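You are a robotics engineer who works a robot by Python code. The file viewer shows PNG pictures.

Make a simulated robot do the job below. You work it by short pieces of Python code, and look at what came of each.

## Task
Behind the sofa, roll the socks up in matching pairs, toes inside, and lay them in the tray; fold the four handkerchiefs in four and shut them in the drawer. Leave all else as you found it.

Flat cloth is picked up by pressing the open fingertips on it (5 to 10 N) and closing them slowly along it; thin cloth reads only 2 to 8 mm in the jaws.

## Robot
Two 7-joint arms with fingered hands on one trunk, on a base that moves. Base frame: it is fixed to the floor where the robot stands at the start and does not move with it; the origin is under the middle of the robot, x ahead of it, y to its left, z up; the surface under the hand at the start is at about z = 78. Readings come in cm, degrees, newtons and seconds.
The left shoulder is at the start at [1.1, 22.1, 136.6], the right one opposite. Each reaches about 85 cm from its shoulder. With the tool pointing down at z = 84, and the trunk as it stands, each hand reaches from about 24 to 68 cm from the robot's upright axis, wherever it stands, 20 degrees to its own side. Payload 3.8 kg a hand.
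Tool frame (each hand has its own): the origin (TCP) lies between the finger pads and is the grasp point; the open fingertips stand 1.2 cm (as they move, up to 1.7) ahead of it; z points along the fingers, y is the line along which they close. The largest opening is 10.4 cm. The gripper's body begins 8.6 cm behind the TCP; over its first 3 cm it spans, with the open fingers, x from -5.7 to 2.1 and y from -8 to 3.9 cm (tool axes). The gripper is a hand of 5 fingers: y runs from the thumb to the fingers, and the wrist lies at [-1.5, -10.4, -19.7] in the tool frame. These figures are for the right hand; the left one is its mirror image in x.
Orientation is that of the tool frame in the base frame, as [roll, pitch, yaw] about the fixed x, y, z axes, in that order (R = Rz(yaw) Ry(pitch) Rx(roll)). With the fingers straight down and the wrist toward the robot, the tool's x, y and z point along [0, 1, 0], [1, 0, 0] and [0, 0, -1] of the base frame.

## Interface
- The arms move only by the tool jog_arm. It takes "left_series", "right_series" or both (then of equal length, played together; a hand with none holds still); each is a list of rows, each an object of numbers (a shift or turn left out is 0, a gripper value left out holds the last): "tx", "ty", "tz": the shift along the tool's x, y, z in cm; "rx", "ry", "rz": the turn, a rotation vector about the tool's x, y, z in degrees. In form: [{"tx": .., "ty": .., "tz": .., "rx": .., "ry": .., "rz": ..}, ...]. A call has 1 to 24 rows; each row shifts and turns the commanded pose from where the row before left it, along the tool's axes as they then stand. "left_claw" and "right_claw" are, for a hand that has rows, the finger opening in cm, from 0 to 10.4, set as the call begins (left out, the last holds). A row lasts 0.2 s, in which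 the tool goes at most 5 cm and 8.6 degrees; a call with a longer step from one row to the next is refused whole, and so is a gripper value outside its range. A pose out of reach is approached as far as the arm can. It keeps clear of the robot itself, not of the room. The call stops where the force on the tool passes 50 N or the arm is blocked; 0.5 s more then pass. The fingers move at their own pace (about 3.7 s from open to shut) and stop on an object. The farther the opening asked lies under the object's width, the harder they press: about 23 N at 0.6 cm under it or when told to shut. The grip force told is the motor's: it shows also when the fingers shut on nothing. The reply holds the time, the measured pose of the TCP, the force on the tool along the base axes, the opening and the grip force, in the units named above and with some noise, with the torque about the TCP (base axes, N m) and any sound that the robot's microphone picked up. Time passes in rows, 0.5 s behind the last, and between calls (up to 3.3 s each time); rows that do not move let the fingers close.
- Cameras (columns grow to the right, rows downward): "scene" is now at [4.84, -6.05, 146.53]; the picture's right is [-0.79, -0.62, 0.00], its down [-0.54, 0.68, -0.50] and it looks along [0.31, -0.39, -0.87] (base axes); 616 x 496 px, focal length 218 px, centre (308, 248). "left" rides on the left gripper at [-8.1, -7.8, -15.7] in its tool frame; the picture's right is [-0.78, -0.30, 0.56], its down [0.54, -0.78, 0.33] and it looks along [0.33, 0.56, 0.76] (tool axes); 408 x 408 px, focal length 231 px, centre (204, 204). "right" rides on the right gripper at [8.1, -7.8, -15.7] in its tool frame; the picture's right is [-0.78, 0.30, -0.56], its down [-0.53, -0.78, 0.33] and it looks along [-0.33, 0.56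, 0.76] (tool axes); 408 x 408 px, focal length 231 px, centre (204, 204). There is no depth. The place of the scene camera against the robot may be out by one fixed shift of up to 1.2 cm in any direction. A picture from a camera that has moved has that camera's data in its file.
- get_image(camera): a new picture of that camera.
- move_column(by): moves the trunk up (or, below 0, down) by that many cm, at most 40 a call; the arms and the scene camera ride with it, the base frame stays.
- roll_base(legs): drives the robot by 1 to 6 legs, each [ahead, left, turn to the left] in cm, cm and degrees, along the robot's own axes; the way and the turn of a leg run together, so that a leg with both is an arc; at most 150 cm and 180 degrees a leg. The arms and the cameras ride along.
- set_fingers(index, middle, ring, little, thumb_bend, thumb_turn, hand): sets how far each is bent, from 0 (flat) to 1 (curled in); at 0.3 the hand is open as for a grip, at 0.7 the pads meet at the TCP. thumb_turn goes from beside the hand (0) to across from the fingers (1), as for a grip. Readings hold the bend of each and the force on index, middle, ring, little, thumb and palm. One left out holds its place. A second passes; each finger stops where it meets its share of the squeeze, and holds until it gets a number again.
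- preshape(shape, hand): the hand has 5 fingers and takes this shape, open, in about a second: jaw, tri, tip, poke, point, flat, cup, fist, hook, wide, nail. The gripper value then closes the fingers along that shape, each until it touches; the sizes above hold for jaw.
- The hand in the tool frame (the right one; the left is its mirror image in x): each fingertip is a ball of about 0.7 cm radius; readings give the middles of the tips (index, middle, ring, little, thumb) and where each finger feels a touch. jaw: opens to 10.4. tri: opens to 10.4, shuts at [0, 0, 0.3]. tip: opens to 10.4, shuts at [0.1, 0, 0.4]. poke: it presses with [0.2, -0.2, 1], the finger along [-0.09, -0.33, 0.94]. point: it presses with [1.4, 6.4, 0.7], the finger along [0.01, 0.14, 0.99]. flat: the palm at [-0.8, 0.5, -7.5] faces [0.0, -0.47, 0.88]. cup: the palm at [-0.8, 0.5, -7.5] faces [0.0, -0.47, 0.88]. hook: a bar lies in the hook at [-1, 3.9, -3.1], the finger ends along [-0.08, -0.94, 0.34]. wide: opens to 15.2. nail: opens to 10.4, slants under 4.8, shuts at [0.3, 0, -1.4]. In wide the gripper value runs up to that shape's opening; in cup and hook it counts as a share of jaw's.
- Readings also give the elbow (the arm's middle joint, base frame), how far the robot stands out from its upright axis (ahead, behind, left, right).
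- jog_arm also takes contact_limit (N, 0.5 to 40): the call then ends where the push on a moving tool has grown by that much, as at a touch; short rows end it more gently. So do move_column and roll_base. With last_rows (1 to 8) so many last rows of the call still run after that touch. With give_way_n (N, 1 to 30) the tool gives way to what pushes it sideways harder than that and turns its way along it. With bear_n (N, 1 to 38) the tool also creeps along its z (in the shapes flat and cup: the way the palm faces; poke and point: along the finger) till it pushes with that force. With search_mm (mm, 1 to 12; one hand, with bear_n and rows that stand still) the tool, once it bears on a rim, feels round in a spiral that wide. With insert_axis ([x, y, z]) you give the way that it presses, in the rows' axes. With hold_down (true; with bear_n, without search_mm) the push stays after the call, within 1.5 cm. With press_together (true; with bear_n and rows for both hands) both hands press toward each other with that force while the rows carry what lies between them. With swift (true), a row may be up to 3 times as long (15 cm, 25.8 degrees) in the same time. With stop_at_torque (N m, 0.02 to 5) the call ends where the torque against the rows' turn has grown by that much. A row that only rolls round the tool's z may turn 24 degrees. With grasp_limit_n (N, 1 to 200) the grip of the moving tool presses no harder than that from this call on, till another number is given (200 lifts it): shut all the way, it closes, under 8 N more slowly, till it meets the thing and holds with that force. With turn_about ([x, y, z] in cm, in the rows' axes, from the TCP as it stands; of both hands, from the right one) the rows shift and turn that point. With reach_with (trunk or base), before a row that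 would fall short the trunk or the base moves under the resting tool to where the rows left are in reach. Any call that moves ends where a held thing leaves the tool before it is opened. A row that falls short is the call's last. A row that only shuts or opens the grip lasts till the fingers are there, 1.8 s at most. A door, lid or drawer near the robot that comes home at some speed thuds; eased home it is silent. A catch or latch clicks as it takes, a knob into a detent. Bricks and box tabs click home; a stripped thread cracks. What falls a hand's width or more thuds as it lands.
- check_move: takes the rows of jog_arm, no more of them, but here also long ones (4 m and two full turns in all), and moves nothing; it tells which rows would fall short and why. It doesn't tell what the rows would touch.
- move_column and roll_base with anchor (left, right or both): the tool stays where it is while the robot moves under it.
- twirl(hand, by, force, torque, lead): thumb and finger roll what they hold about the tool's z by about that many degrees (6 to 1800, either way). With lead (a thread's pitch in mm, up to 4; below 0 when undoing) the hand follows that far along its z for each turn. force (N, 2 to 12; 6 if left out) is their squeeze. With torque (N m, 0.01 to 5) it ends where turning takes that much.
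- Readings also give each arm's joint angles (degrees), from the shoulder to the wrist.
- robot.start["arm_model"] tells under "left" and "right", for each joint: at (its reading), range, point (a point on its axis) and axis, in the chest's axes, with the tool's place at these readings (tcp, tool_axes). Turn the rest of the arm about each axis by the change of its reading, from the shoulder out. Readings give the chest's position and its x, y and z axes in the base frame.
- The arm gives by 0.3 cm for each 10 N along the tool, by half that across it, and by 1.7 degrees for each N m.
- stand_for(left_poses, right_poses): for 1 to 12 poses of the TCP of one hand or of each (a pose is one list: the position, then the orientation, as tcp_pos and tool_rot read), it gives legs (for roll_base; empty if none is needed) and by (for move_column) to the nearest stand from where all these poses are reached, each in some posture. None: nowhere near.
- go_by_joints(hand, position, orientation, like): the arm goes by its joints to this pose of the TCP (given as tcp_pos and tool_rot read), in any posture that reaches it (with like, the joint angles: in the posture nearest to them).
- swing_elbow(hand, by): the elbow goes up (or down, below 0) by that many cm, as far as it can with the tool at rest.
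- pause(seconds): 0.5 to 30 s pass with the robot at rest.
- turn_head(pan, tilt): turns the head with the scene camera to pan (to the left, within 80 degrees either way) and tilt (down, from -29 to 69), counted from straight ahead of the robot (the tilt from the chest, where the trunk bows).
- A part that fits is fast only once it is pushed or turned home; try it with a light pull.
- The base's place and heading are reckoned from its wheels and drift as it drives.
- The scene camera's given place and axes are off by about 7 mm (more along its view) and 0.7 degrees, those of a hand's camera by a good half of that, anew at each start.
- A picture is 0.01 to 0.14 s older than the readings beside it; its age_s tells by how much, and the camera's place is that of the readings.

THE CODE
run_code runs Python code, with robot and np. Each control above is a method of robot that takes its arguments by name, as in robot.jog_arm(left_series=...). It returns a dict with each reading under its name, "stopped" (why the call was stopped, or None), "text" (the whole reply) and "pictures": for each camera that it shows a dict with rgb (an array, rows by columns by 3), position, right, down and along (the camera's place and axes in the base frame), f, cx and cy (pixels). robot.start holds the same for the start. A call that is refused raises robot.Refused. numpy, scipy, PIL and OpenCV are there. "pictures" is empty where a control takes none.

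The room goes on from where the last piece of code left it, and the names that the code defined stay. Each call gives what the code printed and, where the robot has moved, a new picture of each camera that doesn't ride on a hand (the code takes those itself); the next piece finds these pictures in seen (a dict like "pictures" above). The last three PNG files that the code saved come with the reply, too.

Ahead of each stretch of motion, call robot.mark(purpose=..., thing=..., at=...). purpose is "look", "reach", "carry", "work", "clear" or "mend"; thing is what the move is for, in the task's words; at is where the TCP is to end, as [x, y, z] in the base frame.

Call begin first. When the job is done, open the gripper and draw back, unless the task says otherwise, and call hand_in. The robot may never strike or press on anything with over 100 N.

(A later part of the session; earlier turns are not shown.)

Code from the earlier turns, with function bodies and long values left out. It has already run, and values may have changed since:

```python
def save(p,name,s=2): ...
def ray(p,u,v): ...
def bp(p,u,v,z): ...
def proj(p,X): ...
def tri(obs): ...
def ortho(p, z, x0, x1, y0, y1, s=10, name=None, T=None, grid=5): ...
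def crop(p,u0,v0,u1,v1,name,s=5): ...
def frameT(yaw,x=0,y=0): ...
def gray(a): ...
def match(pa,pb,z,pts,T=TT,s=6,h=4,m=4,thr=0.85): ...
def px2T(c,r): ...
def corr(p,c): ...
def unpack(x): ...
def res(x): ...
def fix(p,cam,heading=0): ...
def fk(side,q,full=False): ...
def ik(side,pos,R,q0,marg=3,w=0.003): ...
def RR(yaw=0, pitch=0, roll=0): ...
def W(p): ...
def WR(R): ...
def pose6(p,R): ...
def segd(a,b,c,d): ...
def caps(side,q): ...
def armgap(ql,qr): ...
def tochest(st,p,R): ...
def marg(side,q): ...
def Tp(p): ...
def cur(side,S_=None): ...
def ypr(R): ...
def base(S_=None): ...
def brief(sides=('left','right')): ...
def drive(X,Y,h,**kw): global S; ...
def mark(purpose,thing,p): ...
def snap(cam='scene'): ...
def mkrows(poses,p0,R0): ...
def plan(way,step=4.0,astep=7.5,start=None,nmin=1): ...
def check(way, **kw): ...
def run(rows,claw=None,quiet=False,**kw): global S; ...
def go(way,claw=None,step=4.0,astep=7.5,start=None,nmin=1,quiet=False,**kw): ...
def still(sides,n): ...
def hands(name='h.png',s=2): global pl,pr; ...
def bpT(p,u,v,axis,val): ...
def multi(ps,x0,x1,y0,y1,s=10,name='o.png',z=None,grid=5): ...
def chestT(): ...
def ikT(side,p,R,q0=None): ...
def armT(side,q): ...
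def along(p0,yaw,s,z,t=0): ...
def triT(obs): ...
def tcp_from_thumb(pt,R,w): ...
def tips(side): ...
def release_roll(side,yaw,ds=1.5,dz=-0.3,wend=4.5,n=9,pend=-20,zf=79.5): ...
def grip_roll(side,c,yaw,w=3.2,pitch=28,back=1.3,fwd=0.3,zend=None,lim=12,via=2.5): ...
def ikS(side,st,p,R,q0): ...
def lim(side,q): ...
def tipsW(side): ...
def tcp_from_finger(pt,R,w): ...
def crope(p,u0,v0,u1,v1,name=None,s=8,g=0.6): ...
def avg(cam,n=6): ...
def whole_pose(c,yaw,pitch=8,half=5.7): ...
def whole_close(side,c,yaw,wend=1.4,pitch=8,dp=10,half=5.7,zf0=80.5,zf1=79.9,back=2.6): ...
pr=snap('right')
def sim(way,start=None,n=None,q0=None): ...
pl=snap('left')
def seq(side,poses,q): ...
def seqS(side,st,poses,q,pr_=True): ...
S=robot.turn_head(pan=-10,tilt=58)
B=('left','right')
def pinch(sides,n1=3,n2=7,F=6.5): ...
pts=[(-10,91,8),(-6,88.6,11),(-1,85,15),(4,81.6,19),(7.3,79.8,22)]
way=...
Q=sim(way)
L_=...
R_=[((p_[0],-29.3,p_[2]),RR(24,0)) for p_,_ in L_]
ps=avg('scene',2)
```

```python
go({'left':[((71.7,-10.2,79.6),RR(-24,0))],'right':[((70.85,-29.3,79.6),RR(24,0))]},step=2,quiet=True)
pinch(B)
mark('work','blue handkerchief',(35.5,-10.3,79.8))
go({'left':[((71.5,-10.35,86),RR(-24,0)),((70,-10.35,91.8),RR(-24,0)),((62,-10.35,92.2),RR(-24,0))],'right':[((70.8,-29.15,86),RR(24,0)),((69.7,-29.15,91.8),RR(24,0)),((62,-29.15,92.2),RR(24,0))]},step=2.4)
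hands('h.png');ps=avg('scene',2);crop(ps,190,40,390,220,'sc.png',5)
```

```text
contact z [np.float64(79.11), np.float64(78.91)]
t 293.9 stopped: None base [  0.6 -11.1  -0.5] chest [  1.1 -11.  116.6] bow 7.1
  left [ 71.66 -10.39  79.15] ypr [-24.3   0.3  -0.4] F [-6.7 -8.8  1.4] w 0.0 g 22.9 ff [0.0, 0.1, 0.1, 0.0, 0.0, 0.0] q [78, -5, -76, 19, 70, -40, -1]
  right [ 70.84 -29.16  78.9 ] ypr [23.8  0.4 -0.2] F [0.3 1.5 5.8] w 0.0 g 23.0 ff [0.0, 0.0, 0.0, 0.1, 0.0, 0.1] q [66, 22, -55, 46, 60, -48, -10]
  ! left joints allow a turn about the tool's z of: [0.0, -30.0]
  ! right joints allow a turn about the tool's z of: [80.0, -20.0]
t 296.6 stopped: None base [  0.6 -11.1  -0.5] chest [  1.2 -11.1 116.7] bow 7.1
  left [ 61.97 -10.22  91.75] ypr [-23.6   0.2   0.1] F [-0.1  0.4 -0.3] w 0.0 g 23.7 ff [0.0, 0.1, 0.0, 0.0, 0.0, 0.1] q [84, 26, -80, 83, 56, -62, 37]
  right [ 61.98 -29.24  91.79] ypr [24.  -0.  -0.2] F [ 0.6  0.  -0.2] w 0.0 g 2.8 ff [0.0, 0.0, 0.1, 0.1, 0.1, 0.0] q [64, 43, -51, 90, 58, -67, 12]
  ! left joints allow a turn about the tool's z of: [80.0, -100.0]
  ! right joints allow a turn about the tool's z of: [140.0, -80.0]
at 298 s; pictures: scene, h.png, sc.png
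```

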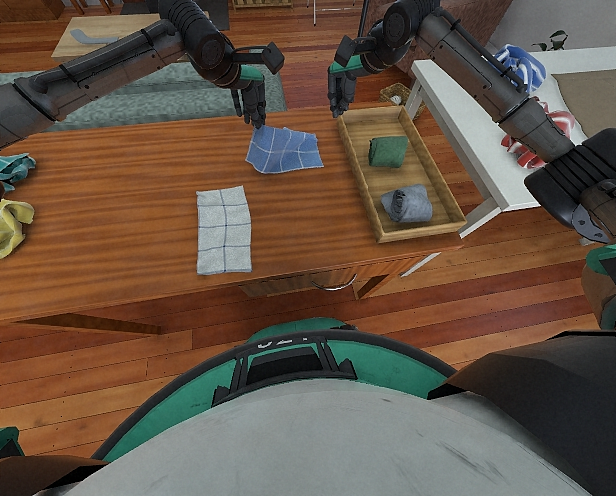

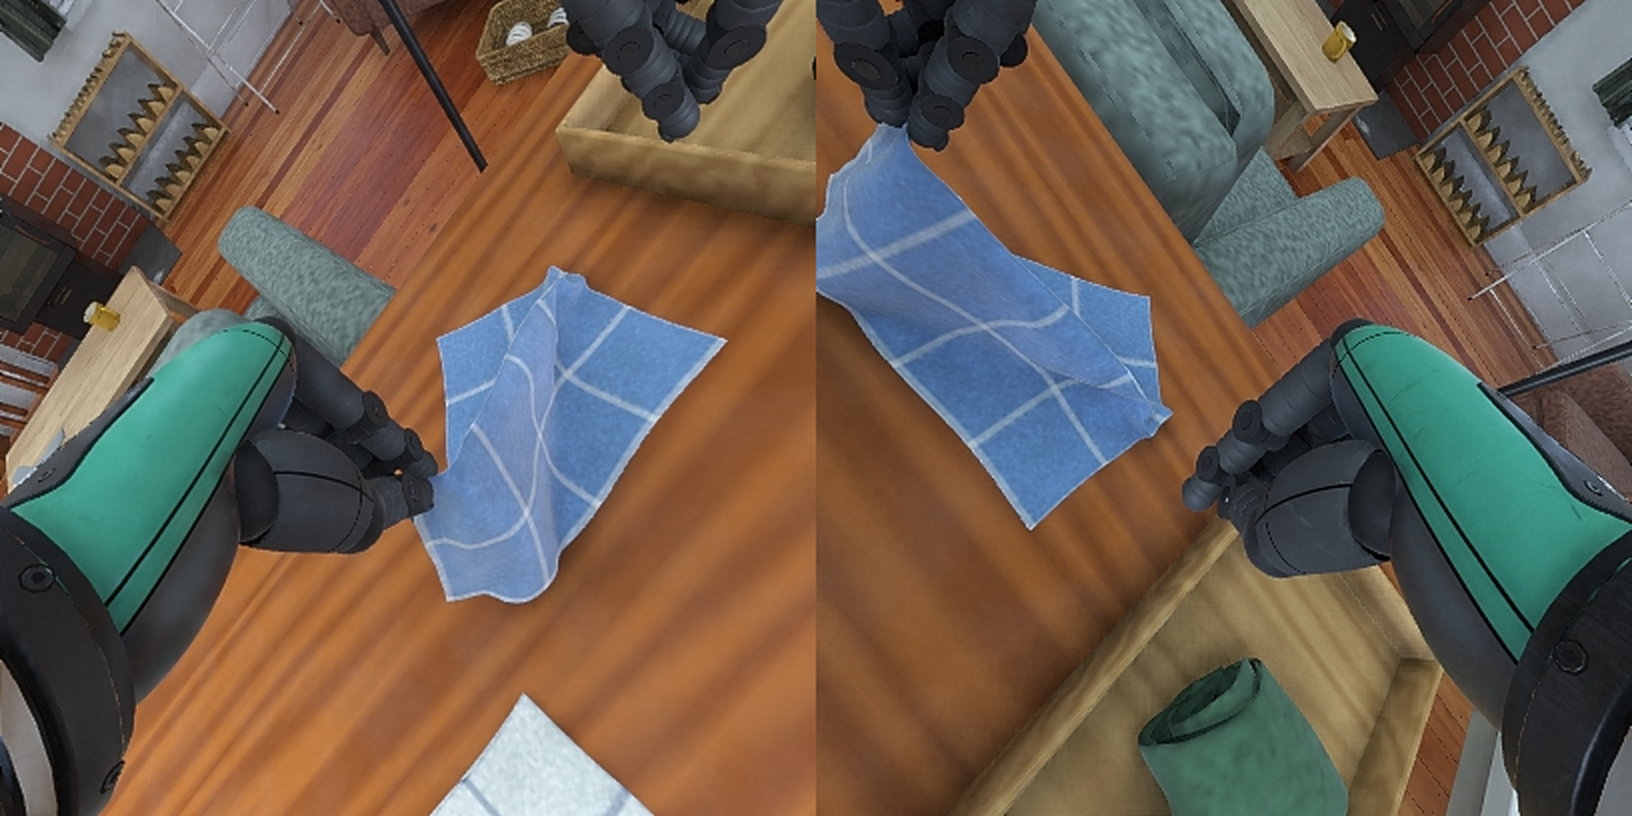

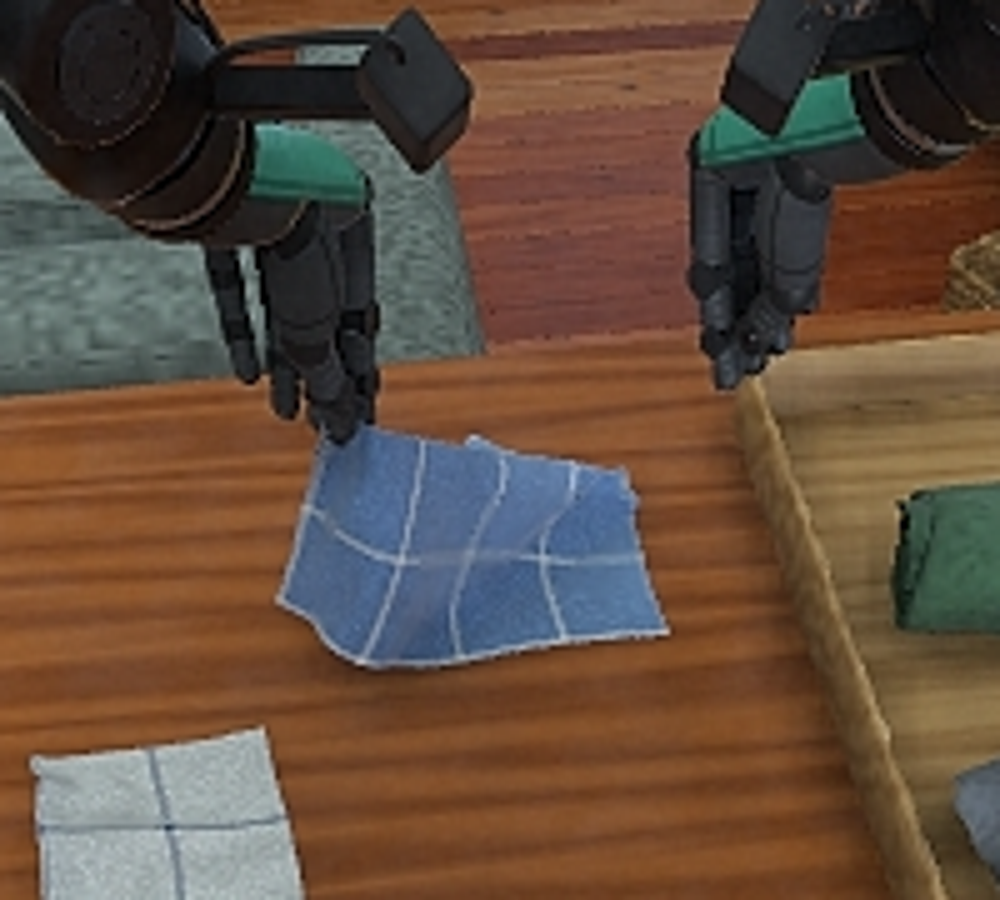

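```python
print(S['right_fingertips'],S['right_bend']);print(S['left_fingertips'],S['left_bend'])
pl=avg('left',4);pr=avg('right',4)
multi([pl,pr,ps],54,84,-36,-6,s=17,name='o.png')
crop(pl,205,120,375,270,'a.png',6);crop(pr,60,110,200,275,'b.png',6)
print(triT([(pl,553/2,268/2),(pr,(1172-816)/2,413/2)]))
print(triT([(pl,727/2,341/2),(pr,(1031-816)/2,528/2)]),triT([(pl,438/2,340/2),(pr,(1150-816)/2,297/2)]))
```

```text
[[0.78, 0.06, 0.28], [-1.35, 0.27, 0.45], [-2.65, 0.34, 0.0], [-4.3, 0.61, -1.21], [-0.21, -0.15, -0.1]] [0.71, 0.71, 0.71, 0.71, 0.74, 1.0]
[[-0.63, 0.6, 0.44], [0.96, 0.01, 0.42], [2.75, -0.02, 0.08], [4.36, 0.07, -1.24], [-0.12, -0.42, 0.29]] [0.66, 0.72, 0.72, 0.72, 0.7, 1.0]
(array([ 70.79, -25.71,  80.26]), np.float64(0.4))
(array([ 59.26, -26.16,  78.59]), np.float64(0.6)) (array([ 76.6 , -17.32,  78.96]), np.float64(0.3))
at 298 s; pictures: o.png, a.png, b.png
```

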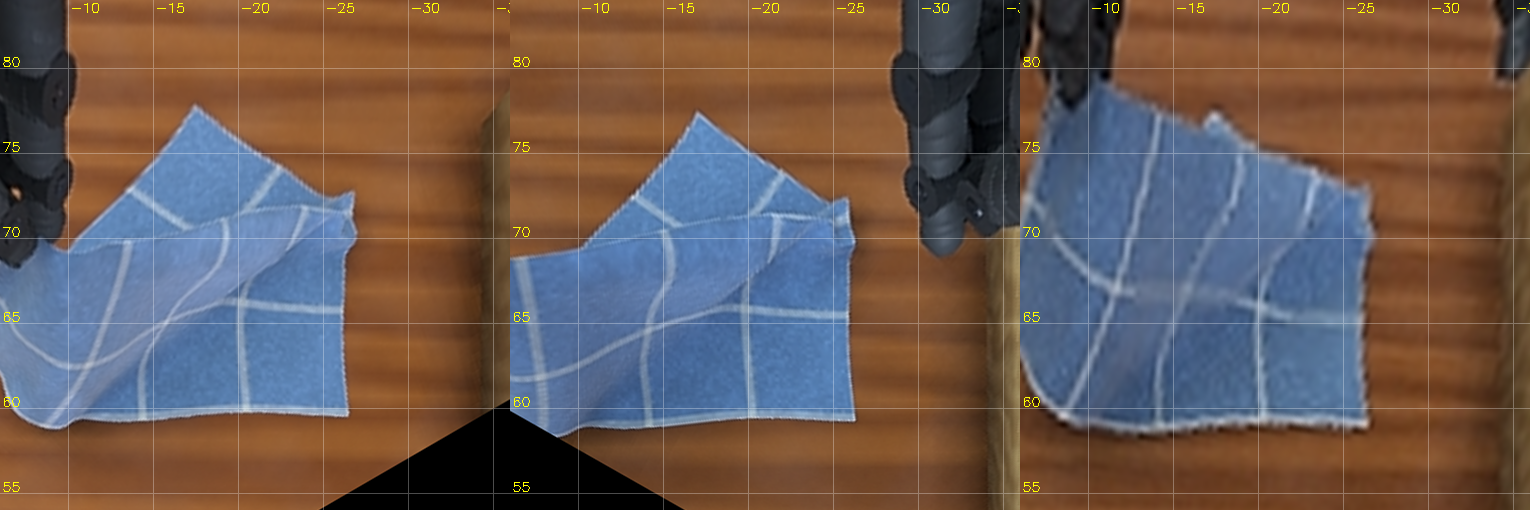

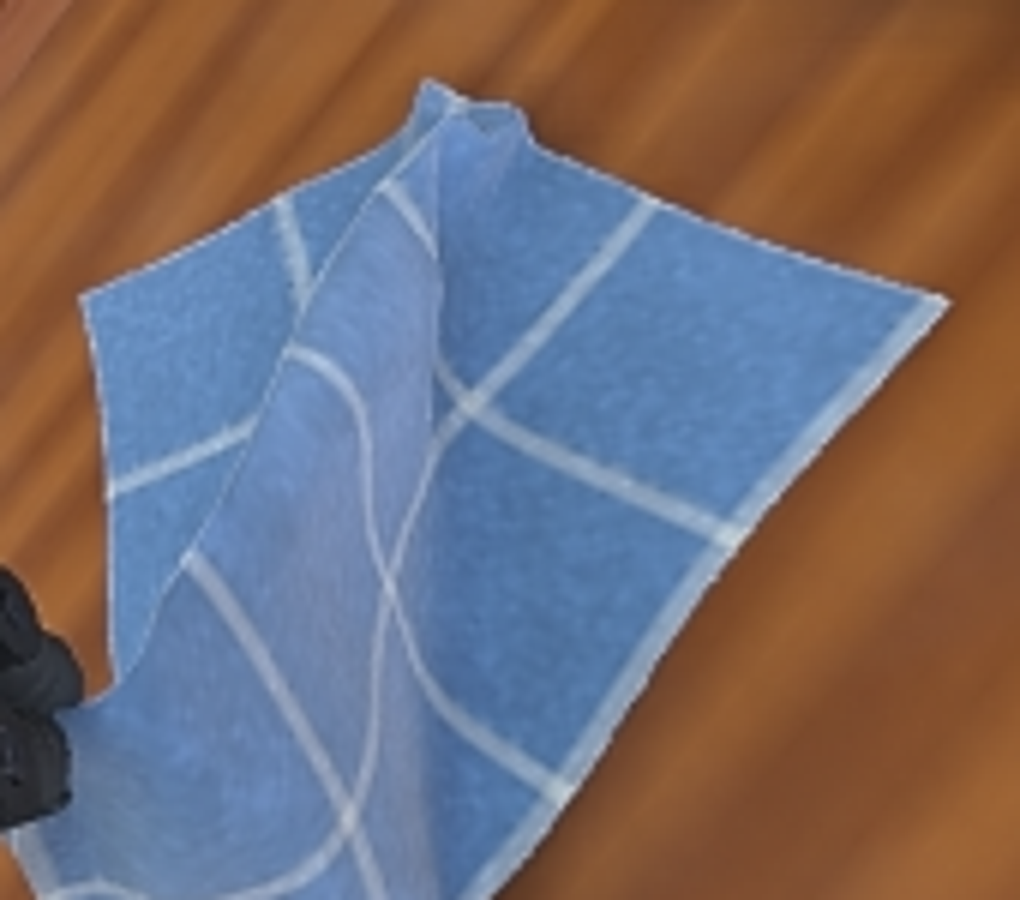

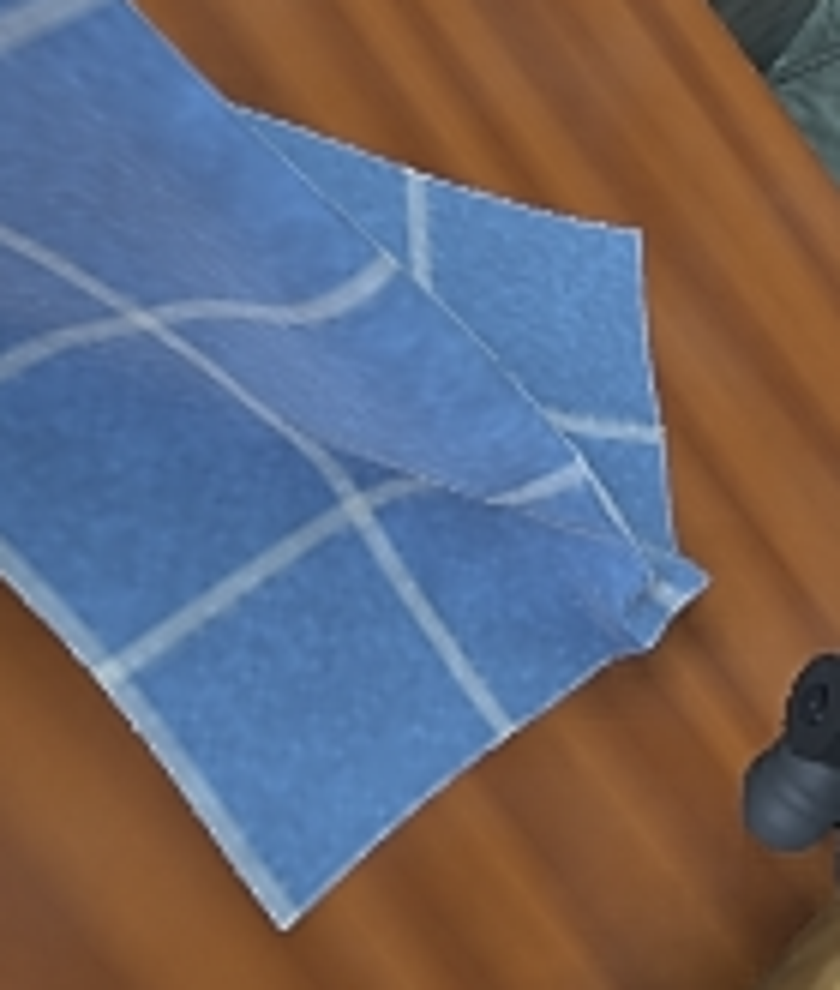

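```python
def crest(u,v,pic,pic2):
    pass
print(triT([(pl,205+385/6,120+185/6),(pr,60+583/6,110+458/6)]),triT([(pl,205+455/6,120+103/6),(pr,60+655/6,110+590/6)]))
way={'right':[((67,-27,88),RR(30,0)),((69.6,-23.4,84),RR(33,0)),((69.6,-23.4,79.7),RR(33,0))]}
Q=sim(way);check(way)
```

```text
(array([ 67.87, -22.13,  83.46]), np.float64(0.4)) (array([ 69.09, -25.15,  81.12]), np.float64(1.6))
 0 r [ 65. -28.  90.] e0.0 51j6 [ 66  37 -52  79  59 -64   5] gap 5.6
 2 r [ 69. -24.  86.] e0.0 47j2 [ 69  24 -55  59  61 -58  -8] gap 6.4
 4 r [ 70. -23.  80.] e0.0 41j2 [ 66  18 -55  48  62 -51 -15] gap 5.6
 4 r [ 70. -23.  80.] e0.0 41j2 [ 66  18 -55  48  62 -51 -15] gap 5.6
check: every row is in reach
right fingertips at the last pose, as now bent (base frame): [[57.3, -44.7, 79.5], [58.3, -46.7, 79.2], [58.6, -48.0, 79.7], [59.2, -49.5, 80.9], [58.3, -45.5, 80.0]]
at 298 s; pictures: scene
```

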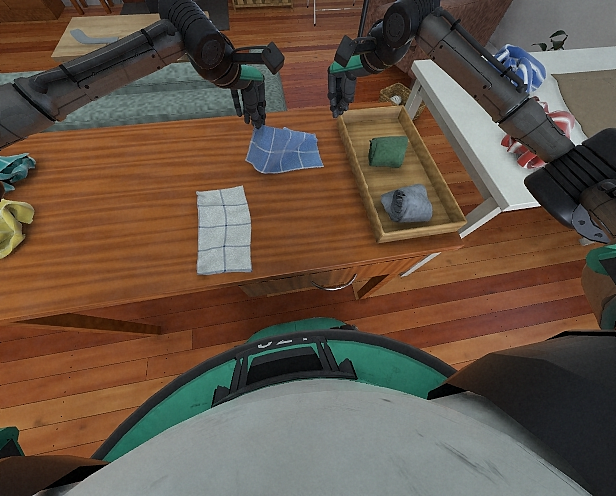

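```python
mark('mend','blue handkerchief',(68.7,-24,80.7))
go({'right':[((66.5,-27.5,88),RR(27,0,8)),((68.8,-24.8,84),RR(28,0,18))]},claw={'right':3.6},nmin=7,quiet=True)
go({'right':[((68.7,-23.9,80.7),RR(28,0,18))]},step=1.5)
hands('h0.png')
run(still(['right'],7),claw={'right':0},grasp_limit_n=14)
print(S['right_fingertips'])
hands('h.png')
```

```text
t 301.5 stopped: None base [  0.6 -11.1  -0.5] chest [  1.3 -11.1 116.7] bow 7.2
  right [ 68.68 -23.85  80.65] ypr [28.  -0.1 18.3] F [-0.1 -0.   0.1] w 3.55 g 0.0 ff [0.0, 0.1, 0.1, 0.0, 0.0, 0.0] q [66, 17, -46, 39, 76, -56, -20]
  ! right joints allow a turn about the tool's z of: [80.0, -10.0]
t 304.7 stopped: None base [  0.6 -11.1  -0.5] chest [  1.3 -11.1 116.7] bow 7.2
  right [ 68.67 -23.84  80.7 ] ypr [27.9 -0.2 18.2] F [-0.6  1.   1. ] w 0.0 g 14.5 ff [0.0, 0.1, 0.1, 0.1, 0.0, 0.1] q [66, 17, -46, 40, 76, -56, -20]
  ! right joints allow a turn about the tool's z of: [80.0, -10.0]
[[0.94, -0.1, 0.26], [-1.23, 0.1, 0.54], [-2.7, -0.08, -0.03], [-4.34, 0.18, -1.23], [-0.18, -0.89, 0.37]]
at 306 s; pictures: scene, h0.png, h.png
```

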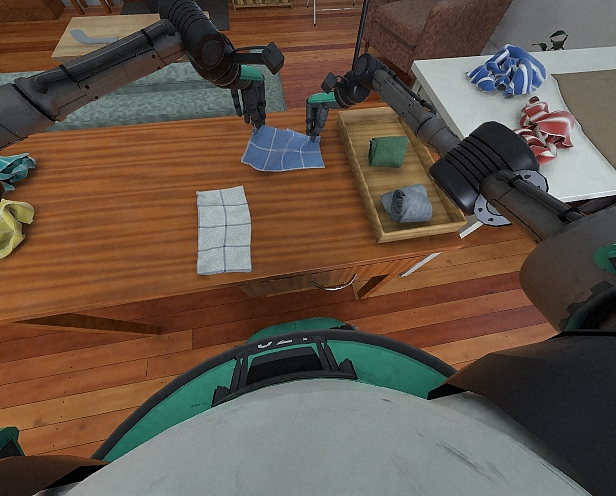

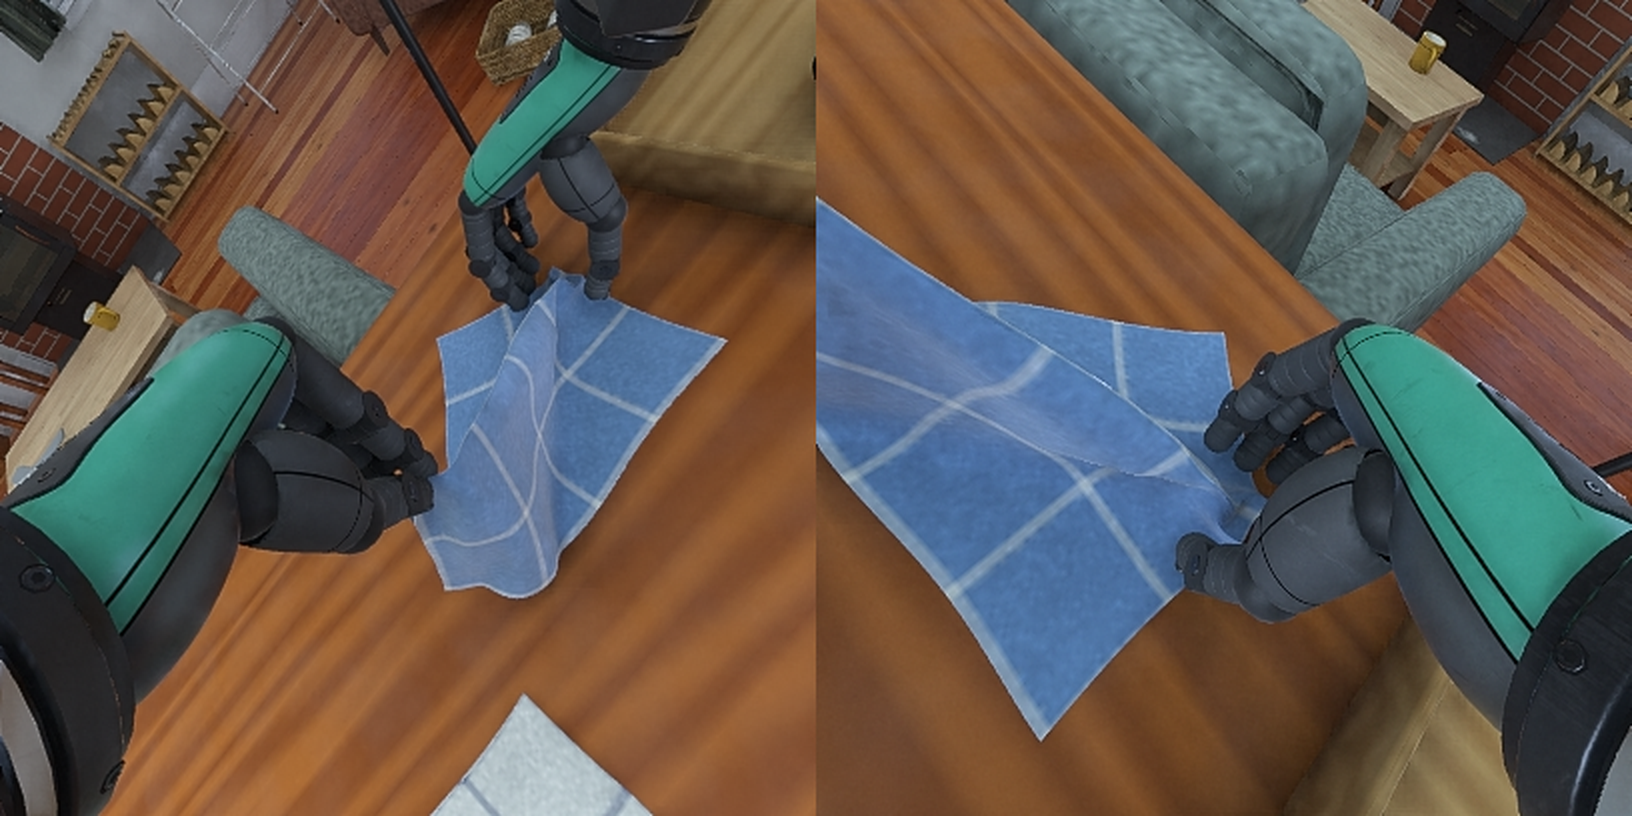

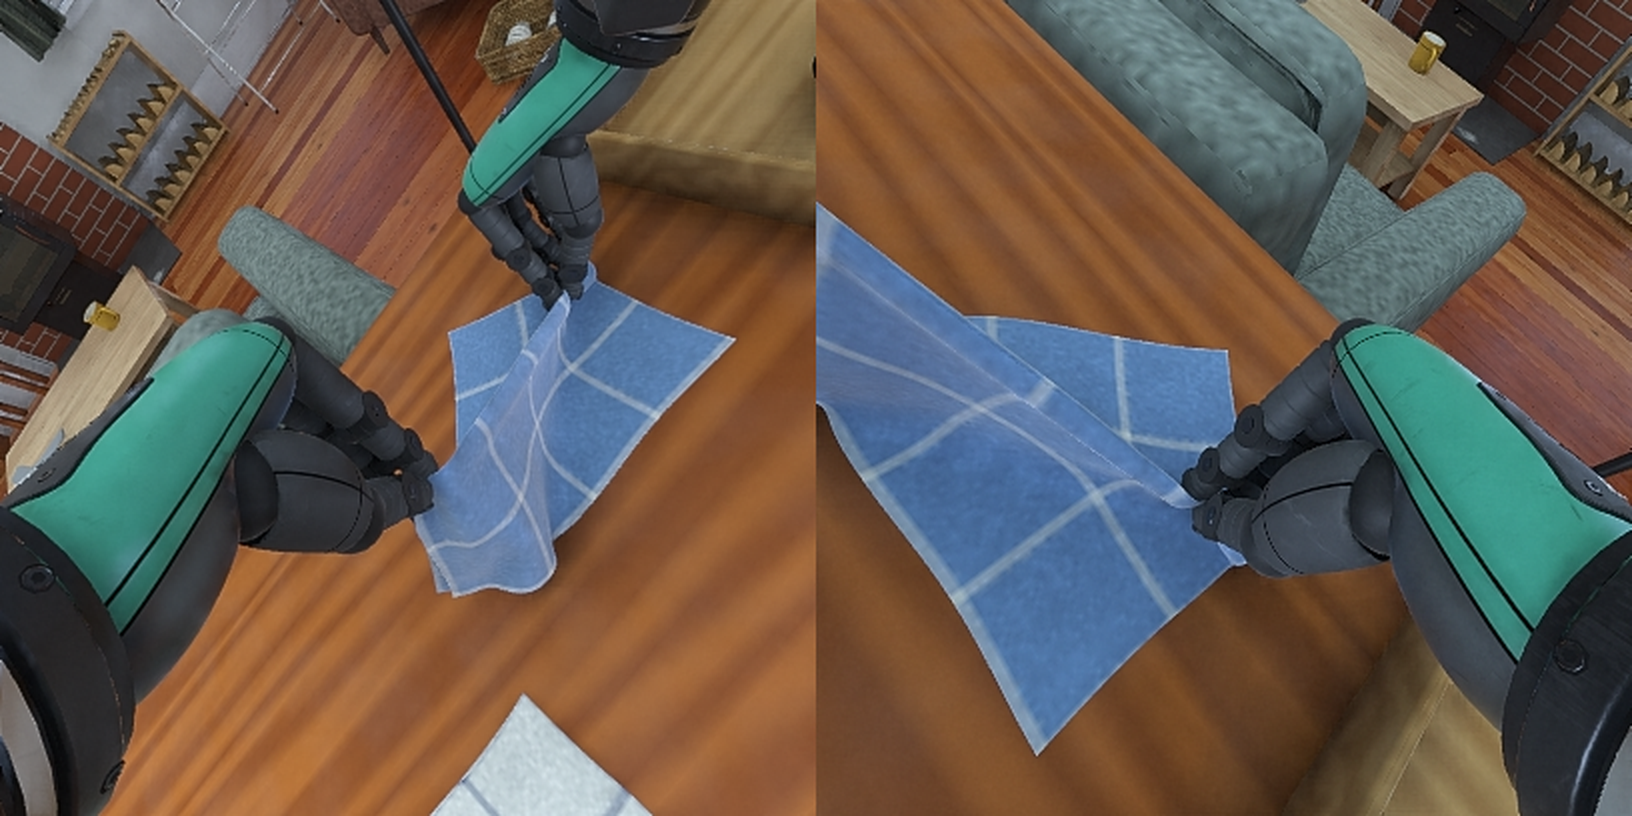

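```python
mark('work','blue handkerchief',(35.5,-10.3,79.8))
go({'left':[((61.5,-10.3,92),RR(-24,0)),((59,-10.3,92.2),RR(-24,0))],'right':[((66,-27.2,86.5),RR(26,0,12)),((59,-28.8,92.2),RR(24,0,5))]},step=2.2,grasp_limit_n=14)
hands('h.png');ps=avg('scene',2);crop(ps,190,40,390,220,'sc.png',5)
print(S['right_fingertips'],S['left_fingertips'])
```

```text
t 309.5 stopped: None base [  0.6 -11.1  -0.5] chest [  1.3 -11.1 116.7] bow 7.2
  left [ 58.98 -10.31  92.3 ] ypr [-24.1  -0.1  -0. ] F [-0.  -0.5 -0.1] w 0.0 g 14.1 ff [0.0, 0.0, 0.1, 0.0, 0.0, 0.0] q [84, 29, -81, 91, 55, -64, 42]
  right [ 58.98 -28.78  92.14] ypr [24.1  0.1  4.9] F [ 0.2  0.2 -0.2] w 0.0 g 14.4 ff [0.1, 0.0, 0.0, 0.1, 0.0, 0.0] q [60, 47, -48, 96, 62, -67, 15]
  ! left joints allow a turn about the tool's z of: [90.0, -120.0]
  ! right joints allow a turn about the tool's z of: [160.0, -100.0]
[[0.94, -0.1, 0.26], [-1.23, 0.1, 0.54], [-2.7, -0.08, -0.03], [-4.34, 0.18, -1.23], [-0.18, -0.89, 0.37]] [[-0.86, 0.61, 0.54], [1.1, 0.03, 0.47], [2.75, -0.02, 0.08], [4.36, 0.07, -1.24], [0.01, -0.21, 0.26]]
at 310 s; pictures: scene, h.png, sc.png
```

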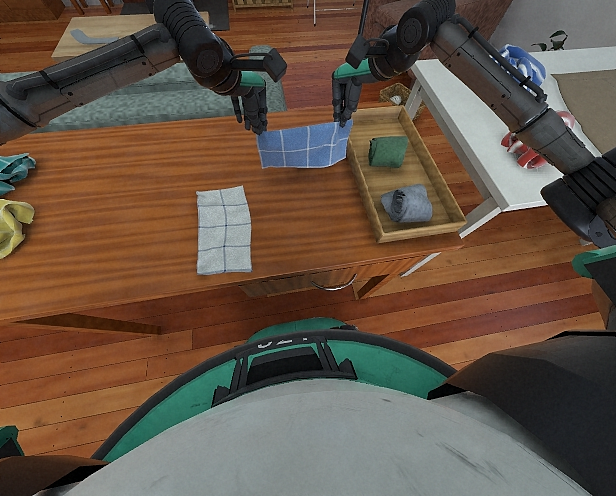

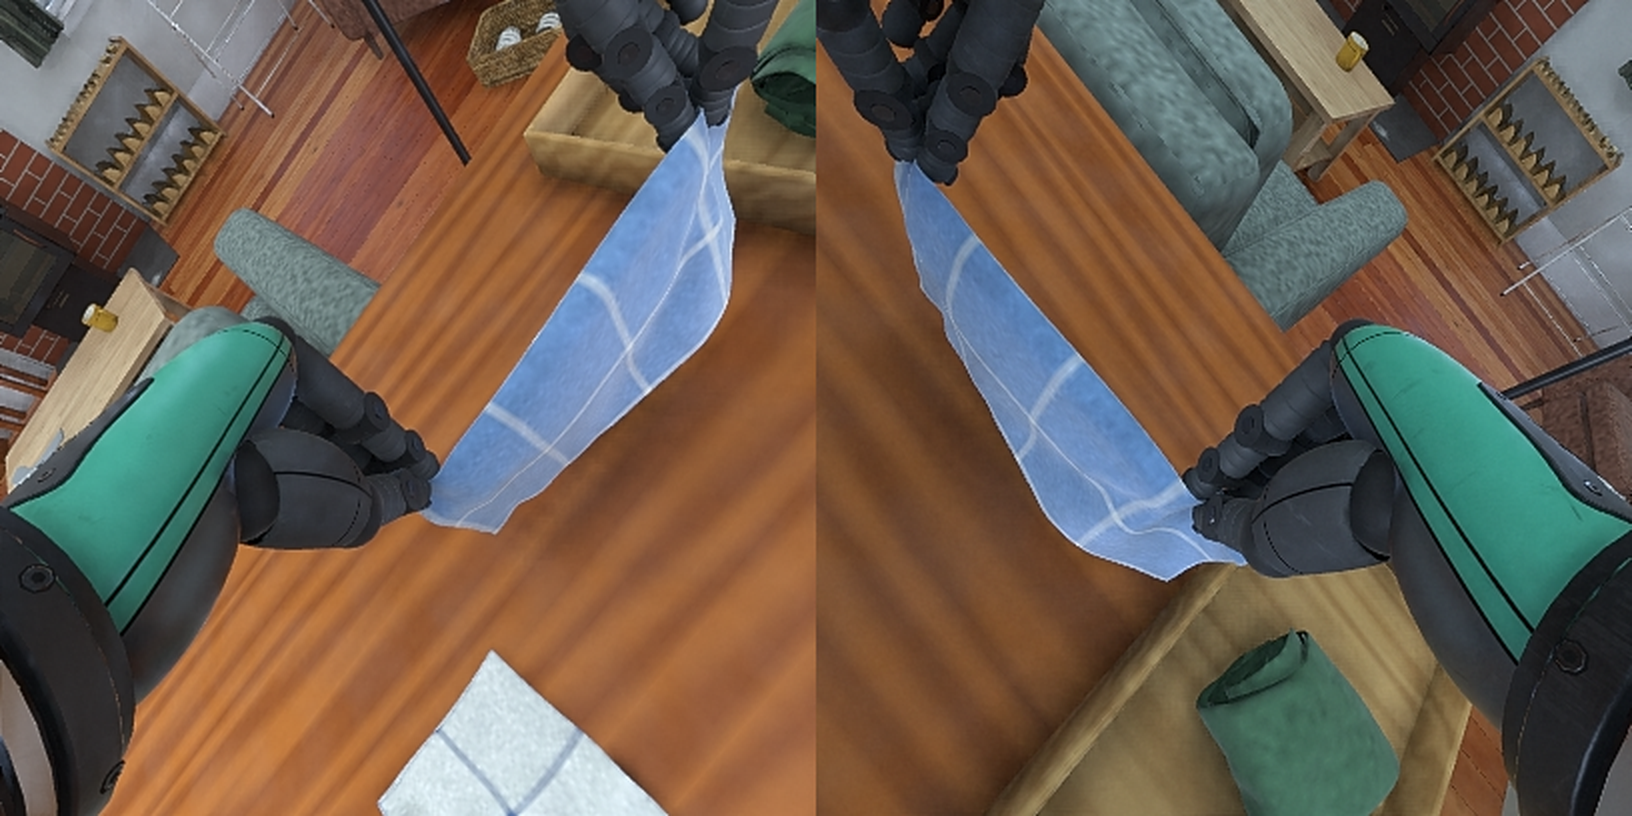

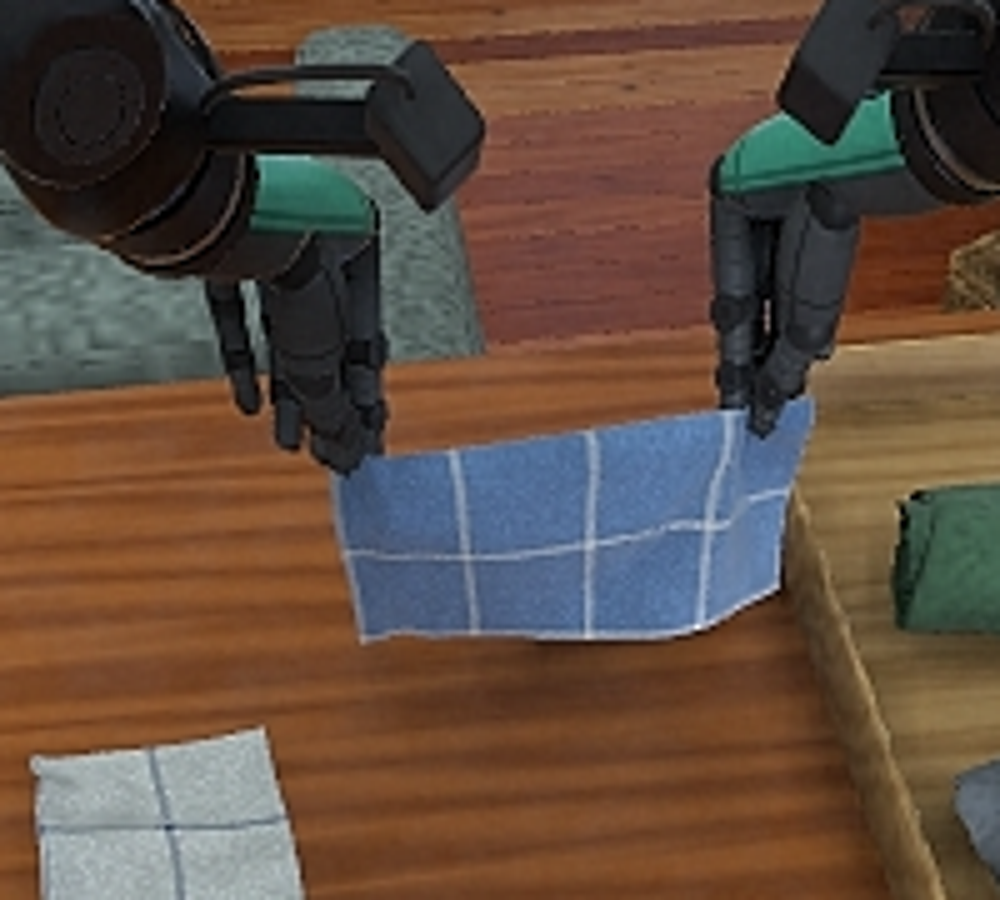

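```python
pts=[(54,91,0),(50,88.6,0),(45,85,2),(40,81.6,4),(36.8,79.8,5)]
go({'left':[((x,-8.6,z),RR(-25,p_)) for x,z,p_ in pts],'right':[((x,-27.1,z),RR(25,p_,3)) for x,z,p_ in pts]},step=1.8)
mark('clear','blue handkerchief',(36,-8.6,86))
go({'left':[((36.5,-8.6,80.3),RR(-25,5)),((36.2,-8.6,81.2),RR(-25,5))],'right':[((36.5,-27.1,80.3),RR(25,5,3)),((36.2,-27.1,81.2),RR(25,5,3))]},claw={'left':2.6,'right':2.6},nmin=7,quiet=True)
go({'left':[((37,-7,86),RR(-28,3))],'right':[((37,-27,86),RR(28,0,3))]},step=2.5)
hands('h.png');ps=avg('scene',2);multi([pl,pr,ps],26,60,-36,-2,s=15,name='o.png')
```

```text
t 313.9 stopped: None base [  0.6 -11.1  -0.5] chest [  1.3 -11.1 116.6] bow 7.2
  left [36.9  -8.55 79.68] ypr [-25.    5.    0.2] F [ 0.1 -1.4  0.4] w 0.0 g 13.8 ff [0.0, 0.0, 0.0, 0.0, 0.0, 0.0] q [62, 47, -94, 132, 12, -69, 73]
  right [ 36.77 -27.22  79.92] ypr [24.9  5.1  3. ] F [0.4 1.  0.1] w 0.0 g 14.1 ff [0.0, 0.0, 0.1, 0.1, 0.2, 0.0] q [23, 76, -54, 138, 21, -44, 53]
  ! left joints allow a turn about the tool's z of: [60.0, -60.0]
  ! right joints allow a turn about the tool's z of: [80.0, -230.0]
t 316.9 stopped: None base [  0.6 -11.1  -0.5] chest [  1.3 -11.1 116.7] bow 7.2
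  left [36.97 -6.96 86.01] ypr [-28.1   3.4  -0.3] F [-0.1 -0.  -0.5] w 2.68 g 0.0 ff [0.0, 0.0, 0.0, 0.1, 0.0, 0.1] q [69, 53, -89, 140, 27, -70, 66]
  right [ 36.98 -26.96  86.01] ypr [28.1 -0.   2.8] F [ 0.2 -0.5  0. ] w 2.72 g 0.1 ff [0.1, 0.0, 0.0, 0.0, 0.1, 0.1] q [33, 77, -49, 142, 44, -54, 41]
  ! left joints allow a turn about the tool's z of: [240.0, -100.0]
  ! right joints allow a turn about the tool's z of: [10.0, -220.0]
at 317 s; pictures: scene, h.png, o.png
```

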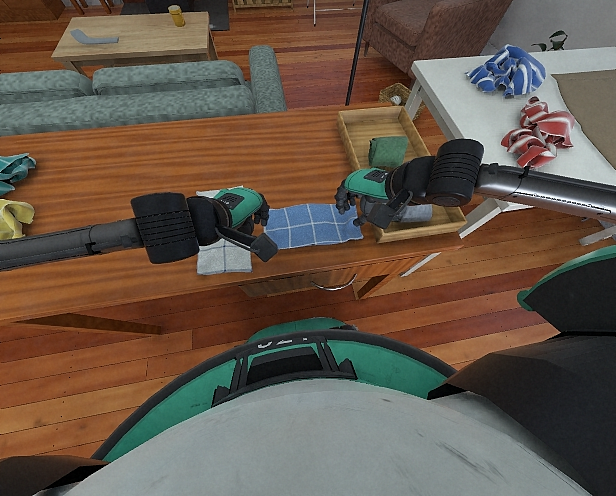

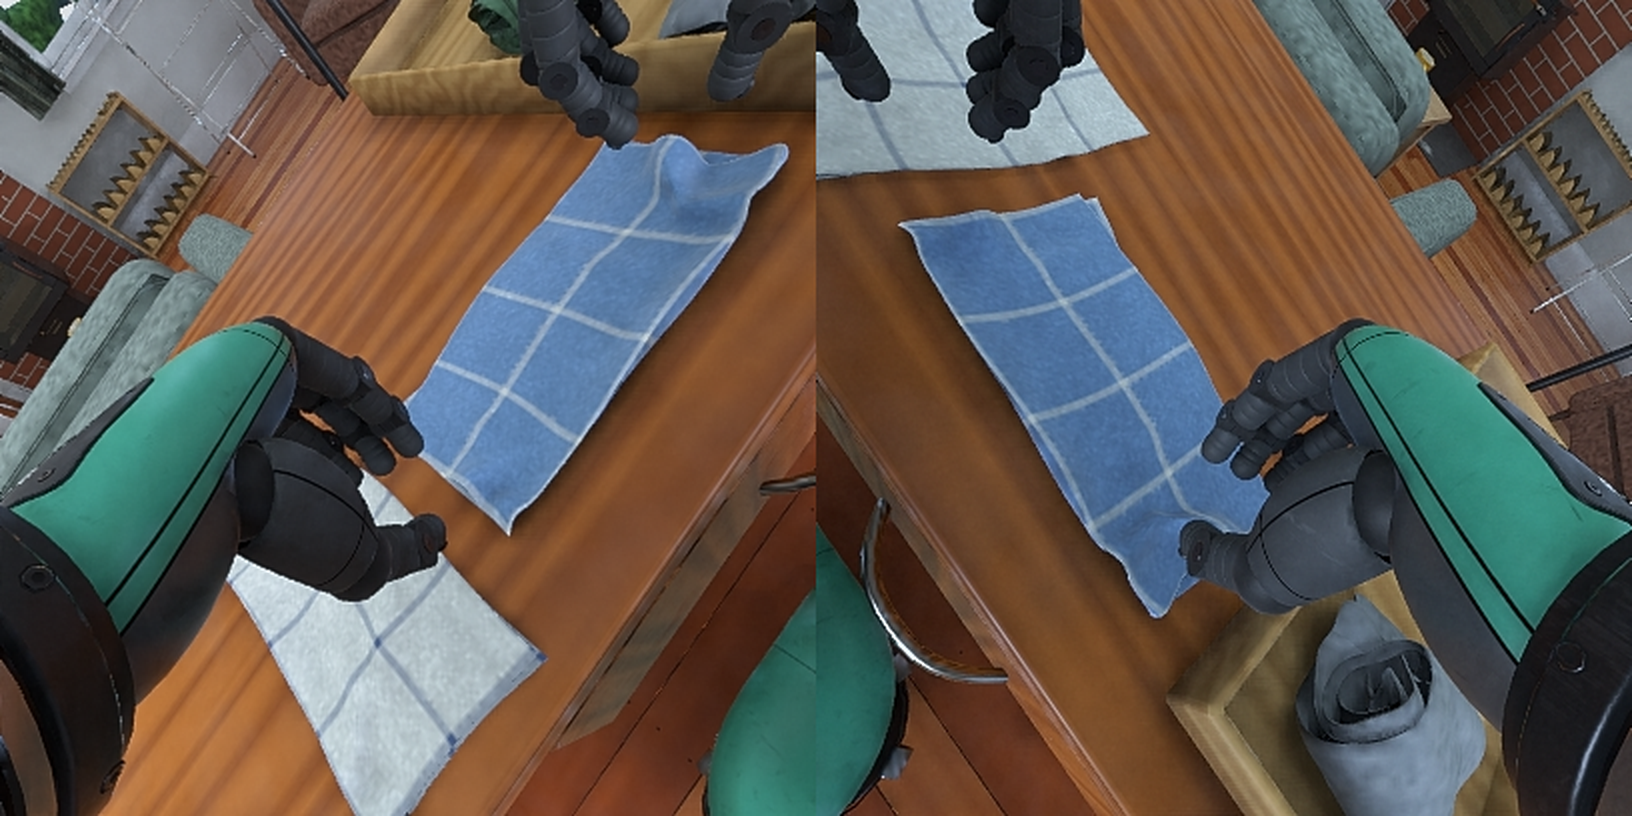

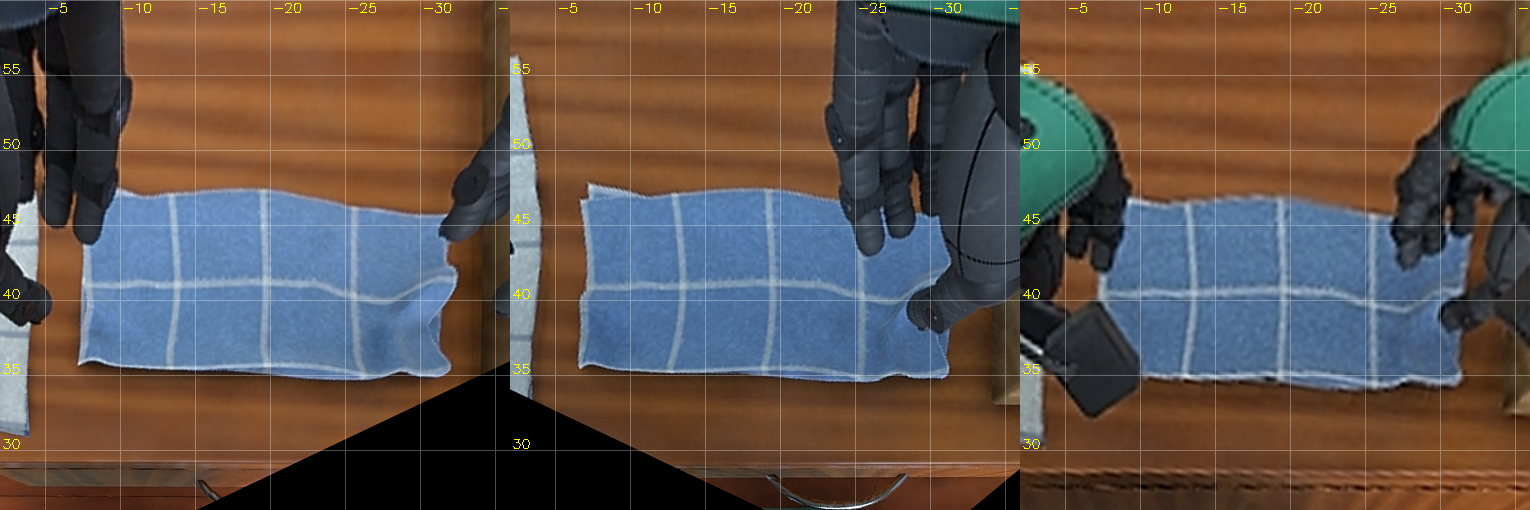

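```python
pl=avg('left',4);pr=avg('right',4);ps=avg('scene',6)
crop(ps,230,255,390,310,'a.png',9);crop(pr,0,170,140,408,'b.png',5);crop(pl,250,170,408,400,'c.png',5)
print(np.round(Tp(ps['position']),1),np.round(Tp(pl['position']),1),np.round(Tp(pr['position']),1))
```

```text
[ 12.8 -12.1 126.1] [ 25.2  -9.9 101.3] [ 26.9 -24.1 102. ]
at 317 s; pictures: a.png, b.png, c.png
```

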